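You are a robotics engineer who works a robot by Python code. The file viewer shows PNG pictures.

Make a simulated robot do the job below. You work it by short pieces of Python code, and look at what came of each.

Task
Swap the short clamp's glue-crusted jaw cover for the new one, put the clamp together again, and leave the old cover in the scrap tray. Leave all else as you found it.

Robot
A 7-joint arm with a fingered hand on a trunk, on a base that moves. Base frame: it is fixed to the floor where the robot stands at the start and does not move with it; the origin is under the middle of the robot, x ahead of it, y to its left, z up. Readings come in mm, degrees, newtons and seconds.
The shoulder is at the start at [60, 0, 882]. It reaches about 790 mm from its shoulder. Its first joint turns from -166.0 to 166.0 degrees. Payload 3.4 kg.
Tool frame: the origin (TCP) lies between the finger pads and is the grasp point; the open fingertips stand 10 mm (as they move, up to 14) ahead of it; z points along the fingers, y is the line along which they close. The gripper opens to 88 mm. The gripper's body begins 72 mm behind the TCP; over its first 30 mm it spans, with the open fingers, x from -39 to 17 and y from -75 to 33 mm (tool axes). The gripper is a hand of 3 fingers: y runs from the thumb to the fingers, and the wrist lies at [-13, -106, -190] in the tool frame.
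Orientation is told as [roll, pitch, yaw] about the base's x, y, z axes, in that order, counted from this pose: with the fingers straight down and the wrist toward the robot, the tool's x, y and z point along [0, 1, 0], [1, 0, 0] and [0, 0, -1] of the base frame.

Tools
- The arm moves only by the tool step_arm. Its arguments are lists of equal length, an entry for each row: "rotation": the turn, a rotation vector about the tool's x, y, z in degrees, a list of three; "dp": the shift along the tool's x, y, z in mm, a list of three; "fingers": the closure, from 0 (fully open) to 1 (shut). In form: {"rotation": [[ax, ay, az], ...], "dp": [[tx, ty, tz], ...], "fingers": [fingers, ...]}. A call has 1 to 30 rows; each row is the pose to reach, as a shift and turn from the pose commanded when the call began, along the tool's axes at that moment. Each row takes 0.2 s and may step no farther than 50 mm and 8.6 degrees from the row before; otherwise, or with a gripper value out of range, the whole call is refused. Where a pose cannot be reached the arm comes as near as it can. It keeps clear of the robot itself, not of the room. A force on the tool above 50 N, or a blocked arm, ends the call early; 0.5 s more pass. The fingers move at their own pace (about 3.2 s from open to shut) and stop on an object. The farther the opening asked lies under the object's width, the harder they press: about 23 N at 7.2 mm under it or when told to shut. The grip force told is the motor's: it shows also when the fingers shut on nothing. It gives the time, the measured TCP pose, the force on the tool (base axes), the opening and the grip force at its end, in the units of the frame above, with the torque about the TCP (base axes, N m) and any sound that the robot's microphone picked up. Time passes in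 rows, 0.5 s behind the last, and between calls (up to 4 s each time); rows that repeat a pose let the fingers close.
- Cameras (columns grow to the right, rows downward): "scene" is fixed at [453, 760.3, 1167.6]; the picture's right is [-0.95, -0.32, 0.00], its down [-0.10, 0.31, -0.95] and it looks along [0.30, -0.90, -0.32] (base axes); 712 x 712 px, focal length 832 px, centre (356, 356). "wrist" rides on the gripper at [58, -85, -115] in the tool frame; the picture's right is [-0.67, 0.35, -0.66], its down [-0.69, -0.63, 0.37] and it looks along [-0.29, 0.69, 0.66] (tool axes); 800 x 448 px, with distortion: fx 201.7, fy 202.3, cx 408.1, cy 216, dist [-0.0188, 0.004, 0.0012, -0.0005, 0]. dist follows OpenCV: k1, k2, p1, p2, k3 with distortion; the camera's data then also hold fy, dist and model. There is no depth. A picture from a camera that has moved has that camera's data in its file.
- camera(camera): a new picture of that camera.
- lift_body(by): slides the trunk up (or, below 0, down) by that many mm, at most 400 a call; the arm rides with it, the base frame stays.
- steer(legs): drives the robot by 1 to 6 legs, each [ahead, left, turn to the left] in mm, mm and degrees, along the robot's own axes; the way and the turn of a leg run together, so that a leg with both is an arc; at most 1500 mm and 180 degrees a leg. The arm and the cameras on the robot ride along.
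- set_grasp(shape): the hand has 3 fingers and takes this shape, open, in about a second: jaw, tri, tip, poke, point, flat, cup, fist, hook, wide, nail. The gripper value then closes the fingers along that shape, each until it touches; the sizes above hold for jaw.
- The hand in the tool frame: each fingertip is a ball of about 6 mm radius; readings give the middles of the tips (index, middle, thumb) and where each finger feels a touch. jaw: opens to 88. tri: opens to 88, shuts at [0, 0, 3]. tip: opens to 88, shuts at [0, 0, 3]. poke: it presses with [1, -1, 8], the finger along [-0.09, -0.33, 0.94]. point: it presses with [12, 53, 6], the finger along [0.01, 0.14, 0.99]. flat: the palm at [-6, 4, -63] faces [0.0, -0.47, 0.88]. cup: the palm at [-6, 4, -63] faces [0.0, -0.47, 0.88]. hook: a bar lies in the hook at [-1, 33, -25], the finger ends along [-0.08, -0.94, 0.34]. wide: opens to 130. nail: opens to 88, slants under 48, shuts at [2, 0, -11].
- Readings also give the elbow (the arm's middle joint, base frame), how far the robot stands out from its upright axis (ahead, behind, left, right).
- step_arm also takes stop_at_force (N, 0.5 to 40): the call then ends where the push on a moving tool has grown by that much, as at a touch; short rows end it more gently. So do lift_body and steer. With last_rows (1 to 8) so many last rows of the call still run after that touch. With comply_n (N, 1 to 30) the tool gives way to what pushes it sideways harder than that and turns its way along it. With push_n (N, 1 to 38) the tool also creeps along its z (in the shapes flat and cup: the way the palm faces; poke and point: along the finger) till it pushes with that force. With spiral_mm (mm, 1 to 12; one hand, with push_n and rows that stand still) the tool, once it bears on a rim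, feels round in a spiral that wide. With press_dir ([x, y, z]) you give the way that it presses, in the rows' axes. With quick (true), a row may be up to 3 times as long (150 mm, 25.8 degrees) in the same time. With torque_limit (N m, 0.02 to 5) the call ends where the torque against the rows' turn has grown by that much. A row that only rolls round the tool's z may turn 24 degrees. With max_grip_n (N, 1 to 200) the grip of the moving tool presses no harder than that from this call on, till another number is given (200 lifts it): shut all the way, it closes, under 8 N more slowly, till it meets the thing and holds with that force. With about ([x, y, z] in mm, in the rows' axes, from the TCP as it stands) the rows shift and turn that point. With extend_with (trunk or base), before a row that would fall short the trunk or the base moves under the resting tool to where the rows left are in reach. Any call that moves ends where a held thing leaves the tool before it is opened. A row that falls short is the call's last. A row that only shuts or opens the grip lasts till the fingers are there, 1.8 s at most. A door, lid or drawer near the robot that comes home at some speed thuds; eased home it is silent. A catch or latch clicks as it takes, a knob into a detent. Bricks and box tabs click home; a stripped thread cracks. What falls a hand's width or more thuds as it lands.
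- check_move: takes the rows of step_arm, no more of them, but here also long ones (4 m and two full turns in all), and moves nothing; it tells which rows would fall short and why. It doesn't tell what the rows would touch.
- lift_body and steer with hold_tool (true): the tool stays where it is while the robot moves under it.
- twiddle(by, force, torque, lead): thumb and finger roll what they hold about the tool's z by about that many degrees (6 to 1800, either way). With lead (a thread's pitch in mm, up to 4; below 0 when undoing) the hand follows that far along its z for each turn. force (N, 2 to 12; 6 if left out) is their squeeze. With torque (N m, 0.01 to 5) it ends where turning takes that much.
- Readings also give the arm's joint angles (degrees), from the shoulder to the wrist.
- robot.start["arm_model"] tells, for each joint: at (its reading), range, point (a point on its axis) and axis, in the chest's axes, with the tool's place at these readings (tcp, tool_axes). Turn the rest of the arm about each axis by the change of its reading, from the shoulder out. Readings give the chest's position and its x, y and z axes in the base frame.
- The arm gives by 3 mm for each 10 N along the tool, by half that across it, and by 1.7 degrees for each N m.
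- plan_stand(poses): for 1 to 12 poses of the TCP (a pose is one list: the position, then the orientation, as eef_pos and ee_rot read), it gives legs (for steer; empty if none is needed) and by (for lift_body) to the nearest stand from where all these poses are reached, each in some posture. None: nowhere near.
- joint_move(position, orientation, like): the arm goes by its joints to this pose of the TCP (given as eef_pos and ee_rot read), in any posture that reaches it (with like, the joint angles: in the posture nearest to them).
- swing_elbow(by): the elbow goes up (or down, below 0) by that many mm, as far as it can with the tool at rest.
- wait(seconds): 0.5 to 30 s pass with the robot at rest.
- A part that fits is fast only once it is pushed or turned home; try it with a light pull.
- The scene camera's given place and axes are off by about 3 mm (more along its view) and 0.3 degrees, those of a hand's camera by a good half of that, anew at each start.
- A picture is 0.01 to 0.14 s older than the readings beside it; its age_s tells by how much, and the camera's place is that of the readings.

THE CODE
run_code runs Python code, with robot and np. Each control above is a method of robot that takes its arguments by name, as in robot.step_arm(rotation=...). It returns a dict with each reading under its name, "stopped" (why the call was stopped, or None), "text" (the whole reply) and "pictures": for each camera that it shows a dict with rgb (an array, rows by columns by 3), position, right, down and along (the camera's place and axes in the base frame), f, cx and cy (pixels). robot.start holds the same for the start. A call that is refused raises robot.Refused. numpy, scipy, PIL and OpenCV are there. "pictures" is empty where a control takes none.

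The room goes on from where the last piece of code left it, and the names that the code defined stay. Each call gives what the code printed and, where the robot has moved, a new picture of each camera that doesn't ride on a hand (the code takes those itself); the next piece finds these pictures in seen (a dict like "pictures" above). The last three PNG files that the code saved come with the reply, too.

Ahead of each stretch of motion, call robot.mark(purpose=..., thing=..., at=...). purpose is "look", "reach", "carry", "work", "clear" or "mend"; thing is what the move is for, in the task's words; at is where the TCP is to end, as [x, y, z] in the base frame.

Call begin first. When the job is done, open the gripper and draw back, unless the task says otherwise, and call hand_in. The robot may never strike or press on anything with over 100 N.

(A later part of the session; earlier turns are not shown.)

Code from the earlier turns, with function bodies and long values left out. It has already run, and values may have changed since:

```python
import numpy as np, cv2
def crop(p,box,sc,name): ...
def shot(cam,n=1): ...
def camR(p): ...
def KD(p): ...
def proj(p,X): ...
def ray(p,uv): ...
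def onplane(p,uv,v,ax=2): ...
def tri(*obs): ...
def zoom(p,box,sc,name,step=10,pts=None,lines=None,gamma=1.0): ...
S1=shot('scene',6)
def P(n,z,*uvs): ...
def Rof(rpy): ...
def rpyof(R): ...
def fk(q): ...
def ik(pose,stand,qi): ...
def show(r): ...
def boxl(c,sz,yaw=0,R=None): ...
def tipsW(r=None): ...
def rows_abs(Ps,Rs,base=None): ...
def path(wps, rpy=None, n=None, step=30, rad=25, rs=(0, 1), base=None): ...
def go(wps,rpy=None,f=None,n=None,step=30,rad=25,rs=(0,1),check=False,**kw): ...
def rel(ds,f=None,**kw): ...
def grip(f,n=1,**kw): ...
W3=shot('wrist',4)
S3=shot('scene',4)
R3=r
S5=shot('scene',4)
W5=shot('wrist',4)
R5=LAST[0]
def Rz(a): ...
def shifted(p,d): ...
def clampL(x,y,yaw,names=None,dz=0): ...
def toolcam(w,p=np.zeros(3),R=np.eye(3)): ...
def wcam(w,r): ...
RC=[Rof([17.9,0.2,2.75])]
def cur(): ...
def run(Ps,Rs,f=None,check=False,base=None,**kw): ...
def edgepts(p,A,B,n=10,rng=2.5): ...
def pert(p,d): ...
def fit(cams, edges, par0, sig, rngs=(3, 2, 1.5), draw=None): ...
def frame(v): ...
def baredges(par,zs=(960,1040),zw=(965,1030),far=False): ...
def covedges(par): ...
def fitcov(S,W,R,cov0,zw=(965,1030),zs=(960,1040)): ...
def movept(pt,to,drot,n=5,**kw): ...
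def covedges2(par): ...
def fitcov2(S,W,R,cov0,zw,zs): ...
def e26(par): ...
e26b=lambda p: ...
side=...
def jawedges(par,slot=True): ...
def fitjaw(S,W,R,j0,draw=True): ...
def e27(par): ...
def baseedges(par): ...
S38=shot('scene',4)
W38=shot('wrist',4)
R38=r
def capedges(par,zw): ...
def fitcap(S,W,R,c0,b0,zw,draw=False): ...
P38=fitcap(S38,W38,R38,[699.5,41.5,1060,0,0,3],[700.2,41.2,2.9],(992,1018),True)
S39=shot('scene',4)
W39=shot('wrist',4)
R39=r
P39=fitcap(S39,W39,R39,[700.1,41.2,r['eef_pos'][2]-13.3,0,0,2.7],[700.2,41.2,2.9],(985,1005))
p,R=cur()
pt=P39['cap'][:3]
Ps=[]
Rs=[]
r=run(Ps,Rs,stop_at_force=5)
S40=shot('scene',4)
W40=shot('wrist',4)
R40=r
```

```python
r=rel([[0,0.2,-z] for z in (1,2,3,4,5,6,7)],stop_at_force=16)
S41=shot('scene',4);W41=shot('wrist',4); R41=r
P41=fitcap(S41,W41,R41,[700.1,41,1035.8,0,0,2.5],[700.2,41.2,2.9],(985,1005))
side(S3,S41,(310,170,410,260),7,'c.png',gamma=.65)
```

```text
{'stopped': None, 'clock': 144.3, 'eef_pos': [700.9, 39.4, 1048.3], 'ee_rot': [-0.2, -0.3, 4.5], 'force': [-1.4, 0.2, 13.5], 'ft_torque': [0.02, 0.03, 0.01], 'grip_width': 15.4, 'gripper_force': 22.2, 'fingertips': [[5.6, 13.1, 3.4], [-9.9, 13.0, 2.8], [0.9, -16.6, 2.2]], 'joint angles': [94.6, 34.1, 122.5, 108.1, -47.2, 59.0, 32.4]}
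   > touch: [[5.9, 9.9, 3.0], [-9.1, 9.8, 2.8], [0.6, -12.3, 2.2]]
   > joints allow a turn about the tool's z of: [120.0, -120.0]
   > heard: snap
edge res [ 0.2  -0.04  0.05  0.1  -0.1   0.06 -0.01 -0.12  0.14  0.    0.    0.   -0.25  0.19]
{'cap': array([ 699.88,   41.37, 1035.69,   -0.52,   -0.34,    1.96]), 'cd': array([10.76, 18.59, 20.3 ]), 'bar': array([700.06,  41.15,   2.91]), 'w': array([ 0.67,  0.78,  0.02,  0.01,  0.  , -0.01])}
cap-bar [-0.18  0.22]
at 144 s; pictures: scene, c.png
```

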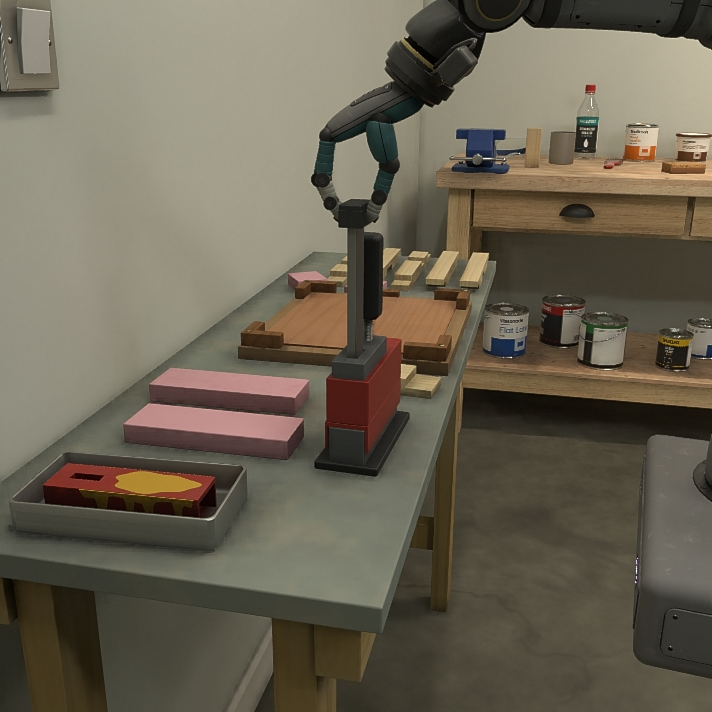

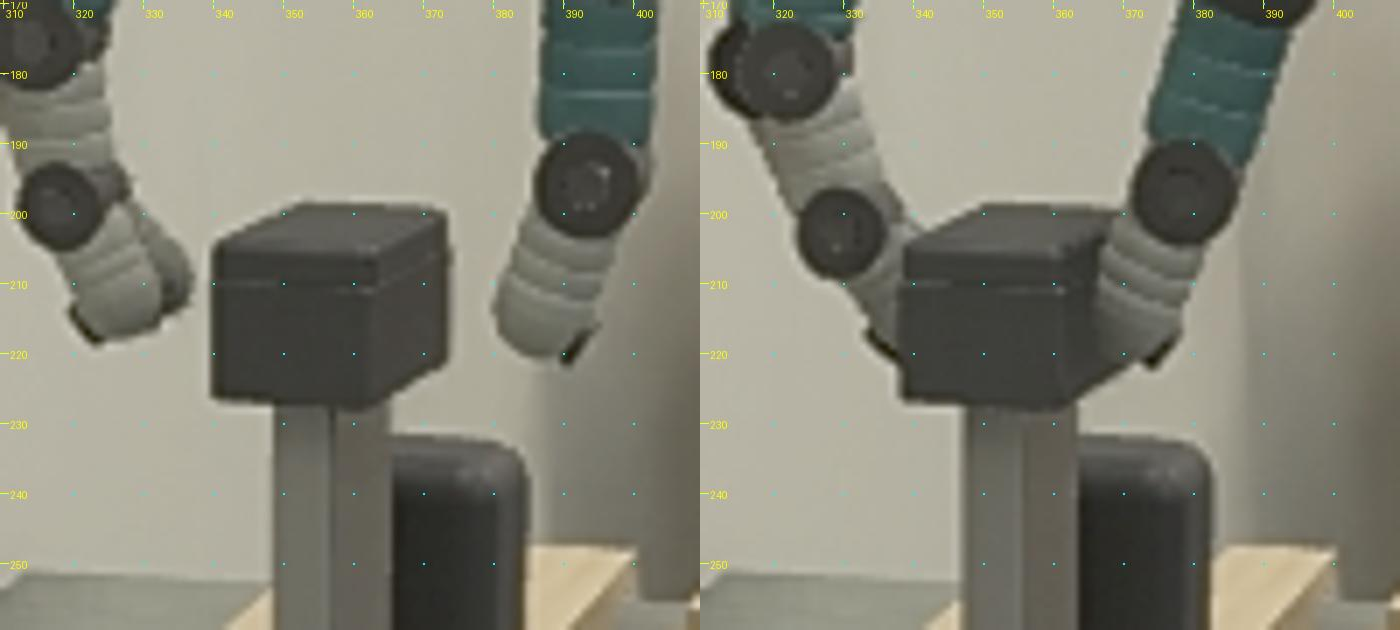

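```python
r=rel([[0,0,z] for z in (2.5,4.5,6.2,6.2,6.2)])
S42=shot('scene',4);W42=shot('wrist',4); R42=r
P42=fitcap(S42,W42,R42,[700.1,41,1035.8,0,0,2.5],[700.2,41.2,2.9],(985,1005))
```

```text
{'stopped': None, 'clock': 145.4, 'eef_pos': [701.4, 40.0, 1049.2], 'ee_rot': [-0.3, -0.1, 4.5], 'force': [0.2, 1.0, 2.4], 'ft_torque': [-0.01, -0.01, -0.01], 'grip_width': 15.3, 'gripper_force': 22.0, 'fingertips': [[5.6, 13.1, 3.4], [-9.9, 13.0, 2.8], [0.9, -16.6, 2.2]], 'joint angles': [94.6, 34.1, 122.7, 107.9, -47.1, 59.6, 32.3]}
   > mean force: [0.97, 1.15, 1.66]
   > touch: [[6.2, 10.1, 3.1], [-9.3, 9.5, 3.1], [1.4, -11.3, 2.1]]
   > joints allow a turn about the tool's z of: [120.0, -120.0]
edge res [ 0.11 -0.05  0.05  0.11 -0.1   0.1   0.01 -0.14  0.14  0.    0.1   0.   -0.32  0.21]
{'cap': array([ 699.64,   41.48, 1035.72,   -0.48,   -0.32,    2.05]), 'cd': array([10.74, 18.57, 20.35]), 'bar': array([700.07,  41.17,   2.91]), 'w': array([ 0.02,  0.25, -0.14, -0.  ,  0.02, -0.03])}
cap-bar [-0.44  0.3 ]
at 145 s; pictures: scene
```

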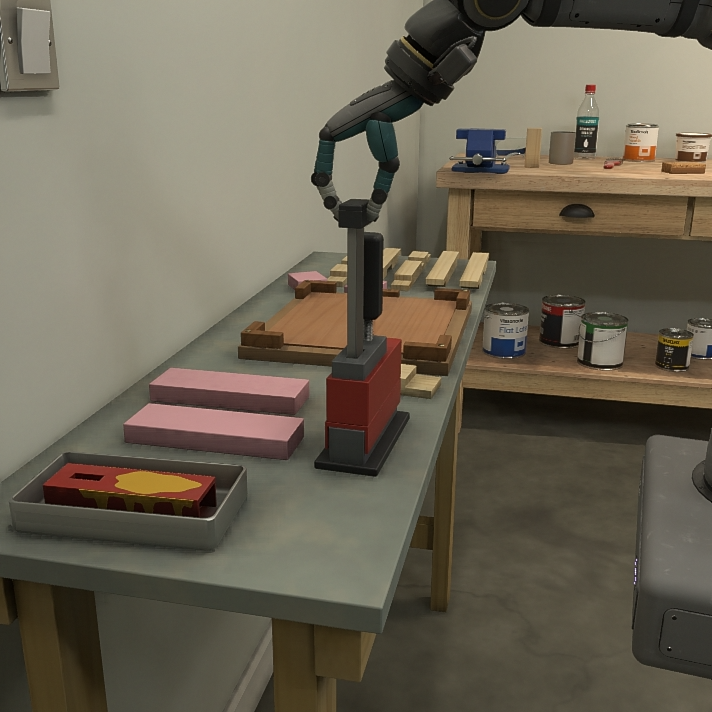

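```python
r=rel([[0.3,0,z] for z in (1.2,2.1,2.1,2.1)])
S43=shot('scene',4);W43=shot('wrist',4); R43=r
P43=fitcap(S43,W43,R43,[700.1,41,1035.8,0,0,2.5],[700.2,41.2,2.9],(985,1005))
```

```text
{'stopped': None, 'clock': 146.3, 'eef_pos': [701.6, 40.0, 1049.5], 'ee_rot': [-0.4, 0.0, 4.5], 'force': [-1.3, 0.7, -1.6], 'ft_torque': [0.02, -0.01, -0.02], 'grip_width': 15.1, 'gripper_force': 22.1, 'fingertips': [[5.6, 13.1, 3.4], [-9.9, 13.0, 2.8], [0.9, -16.6, 2.2]], 'joint angles': [94.4, 34.0, 122.6, 107.7, -47.0, 59.7, 32.2]}
   > mean force: [-1.54, 1.12, -1.6]
   > touch: [[6.9, 10.8, 2.5], [-8.3, 9.3, 2.4], [0.9, -12.1, 2.1]]
   > joints allow a turn about the tool's z of: [120.0, -120.0]
edge res [ 0.15  0.    0.09  0.11 -0.11  0.07  0.   -0.1   0.13  0.   -0.   -0.   -0.32  0.19]
{'cap': array([ 699.75,   41.47, 1035.75,   -0.62,   -0.15,    1.97]), 'cd': array([10.8 , 18.58, 20.3 ]), 'bar': array([700.11,  41.17,   2.91]), 'w': array([ 0.01,  0.3 , -0.03,  0.01,  0.02, -0.03])}
cap-bar [-0.36  0.31]
at 146 s; pictures: scene
```

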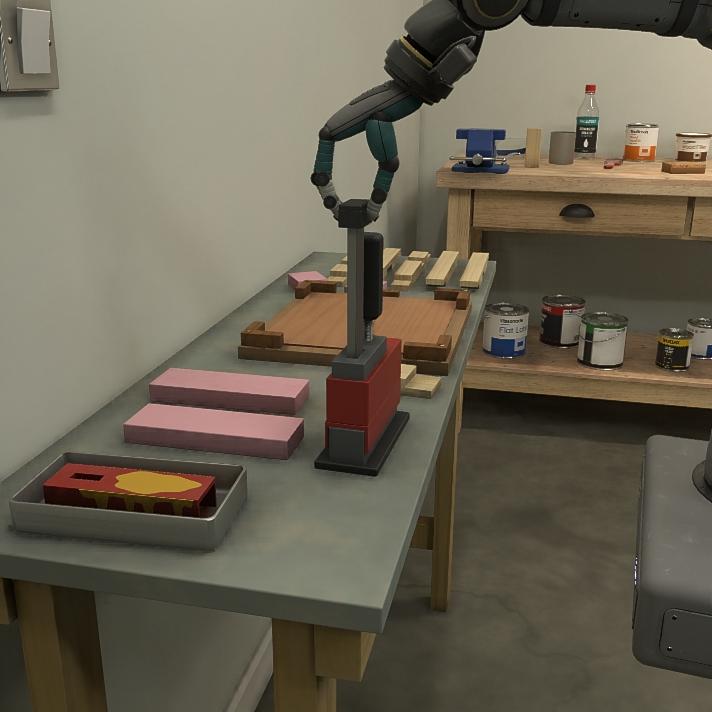

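```python
robot.mark(purpose='clear',thing="short clamp's end cap",at=[600,35,1150])
r=rel([[-0.3,0,-0.8]],0.5)
r=go([[701,40,1115],[600,35,1150]],f=0.0,step=25,rad=35)
S44=shot('scene',4);W44=shot('wrist',2)
side(S1,S44,(0,180,520,620),1.5,'c.png',step=100)
side(S1,S44,(300,185,430,490),3.6,'b.png',gamma=.7,step=50)
crop(W44,(150,0,650,448),2,'a.png')
```

```text
{'stopped': None, 'clock': 147.8, 'eef_pos': [701.0, 38.5, 1050.0], 'ee_rot': [-0.4, -0.1, 4.5], 'force': [0.3, -0.1, -0.4], 'ft_torque': [-0.03, 0.02, -0.01], 'grip_width': 43.2, 'gripper_force': 0.0, 'fingertips': [[4.8, 27.3, 4.3], [-9.6, 28.0, 4.1], [-0.3, -28.8, 3.0]], 'joint angles': [94.6, 34.1, 122.7, 107.6, -47.0, 59.8, 32.1]}
   > joints allow a turn about the tool's z of: [120.0, -120.0]
{'stopped': None, 'clock': 150.2, 'eef_pos': [600.7, 35.9, 1149.9], 'ee_rot': [0.0, 0.4, 4.5], 'force': [-0.7, 0.6, -1.0], 'ft_torque': [0.01, -0.03, 0.05], 'grip_width': 86.9, 'gripper_force': 0.1, 'fingertips': [[5.1, 48.9, 1.4], [-9.4, 49.4, 2.6], [-0.1, -50.1, 1.4]], 'joint angles': [88.6, 50.1, 146.7, 101.9, -55.6, 92.8, 40.7]}
   > joints allow a turn about the tool's z of: [0.0, -110.0]
at 150 s; pictures: scene, c.png, b.png, a.png
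```

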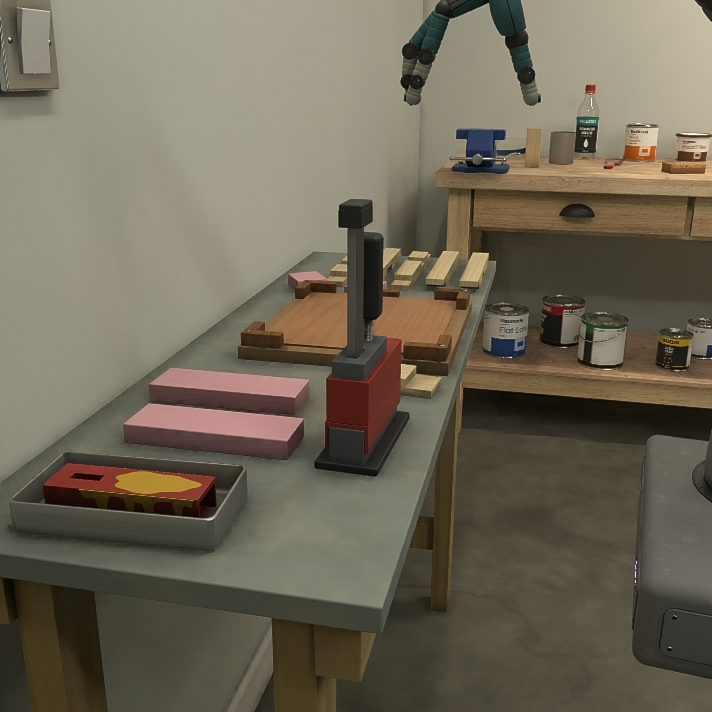

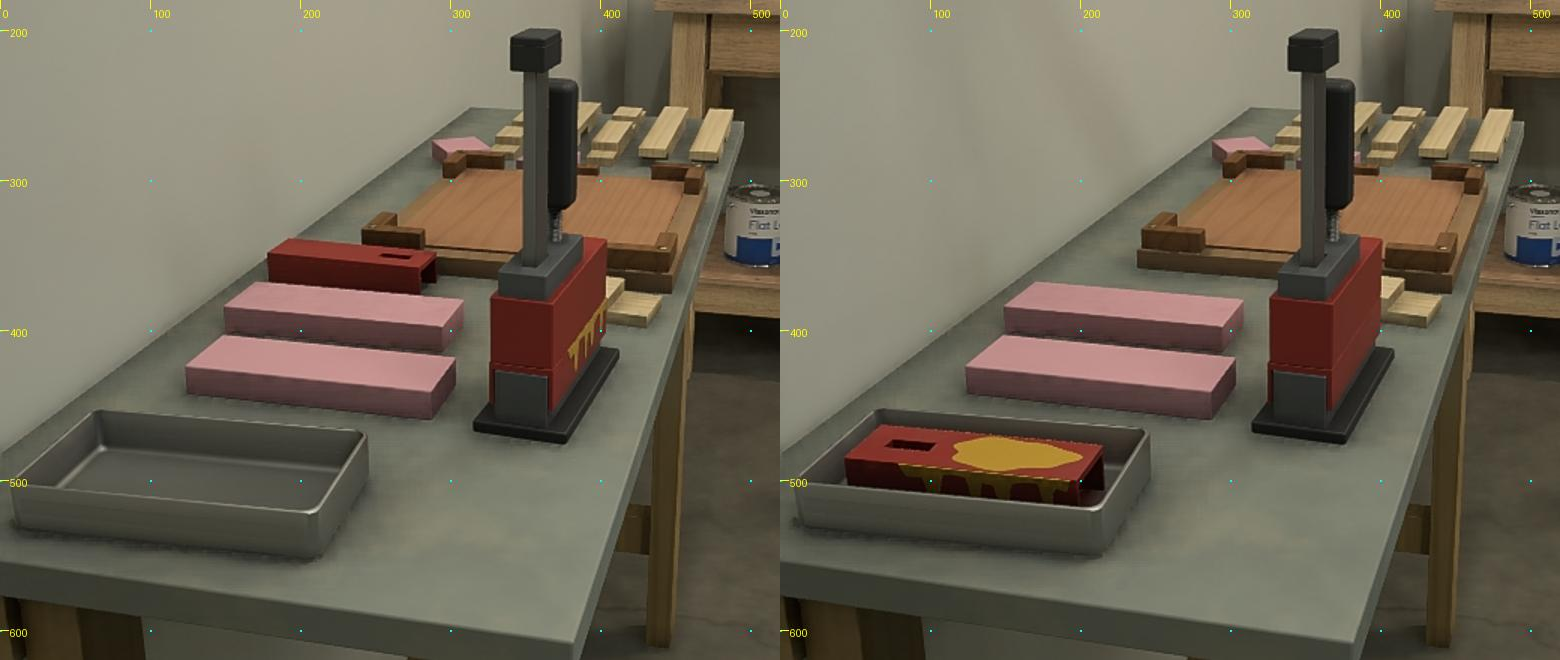

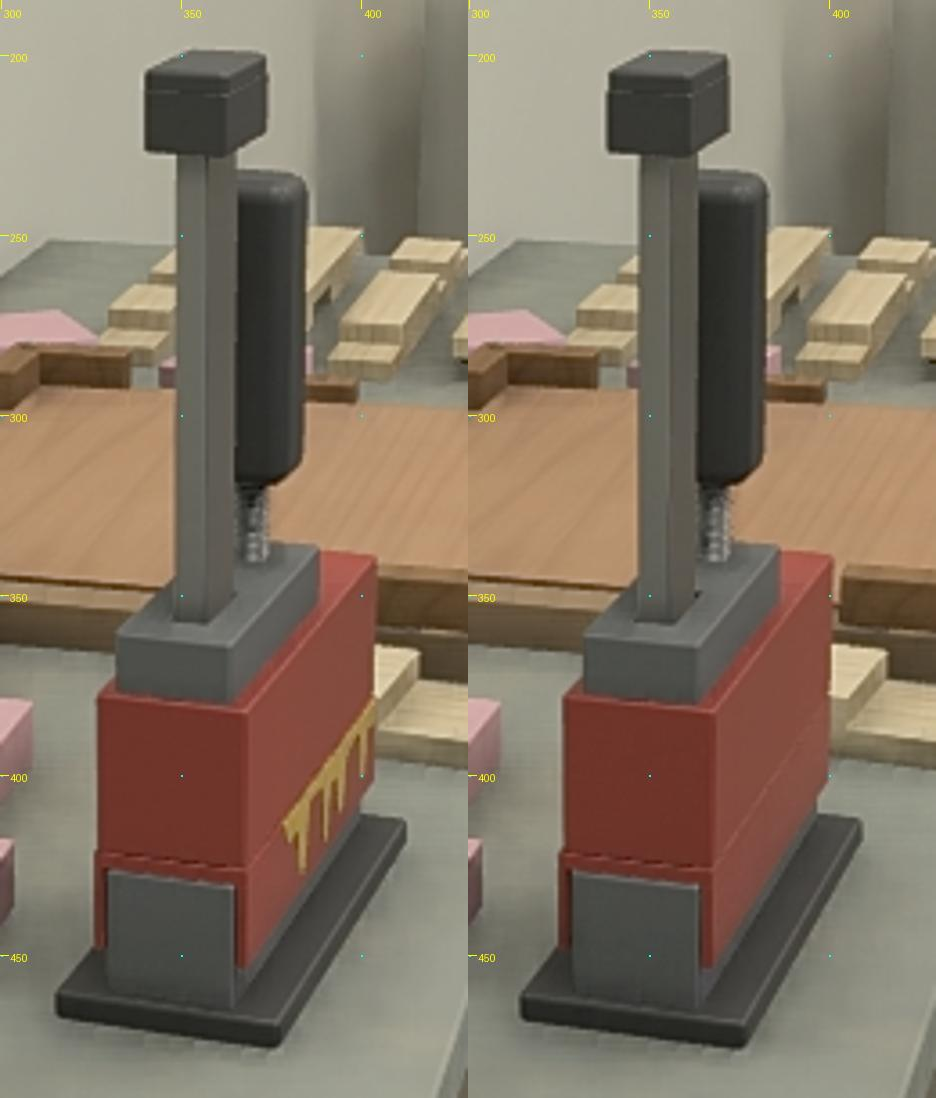

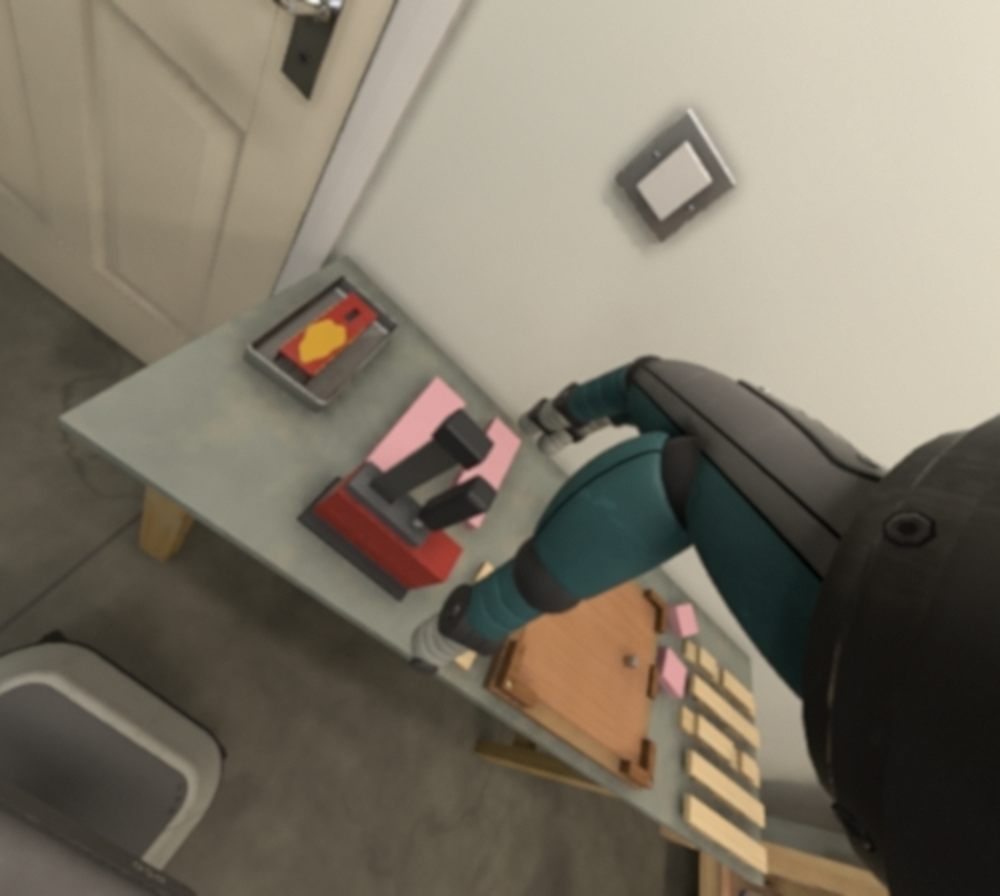

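Request:
hand_in()

```text
Handed in.
```

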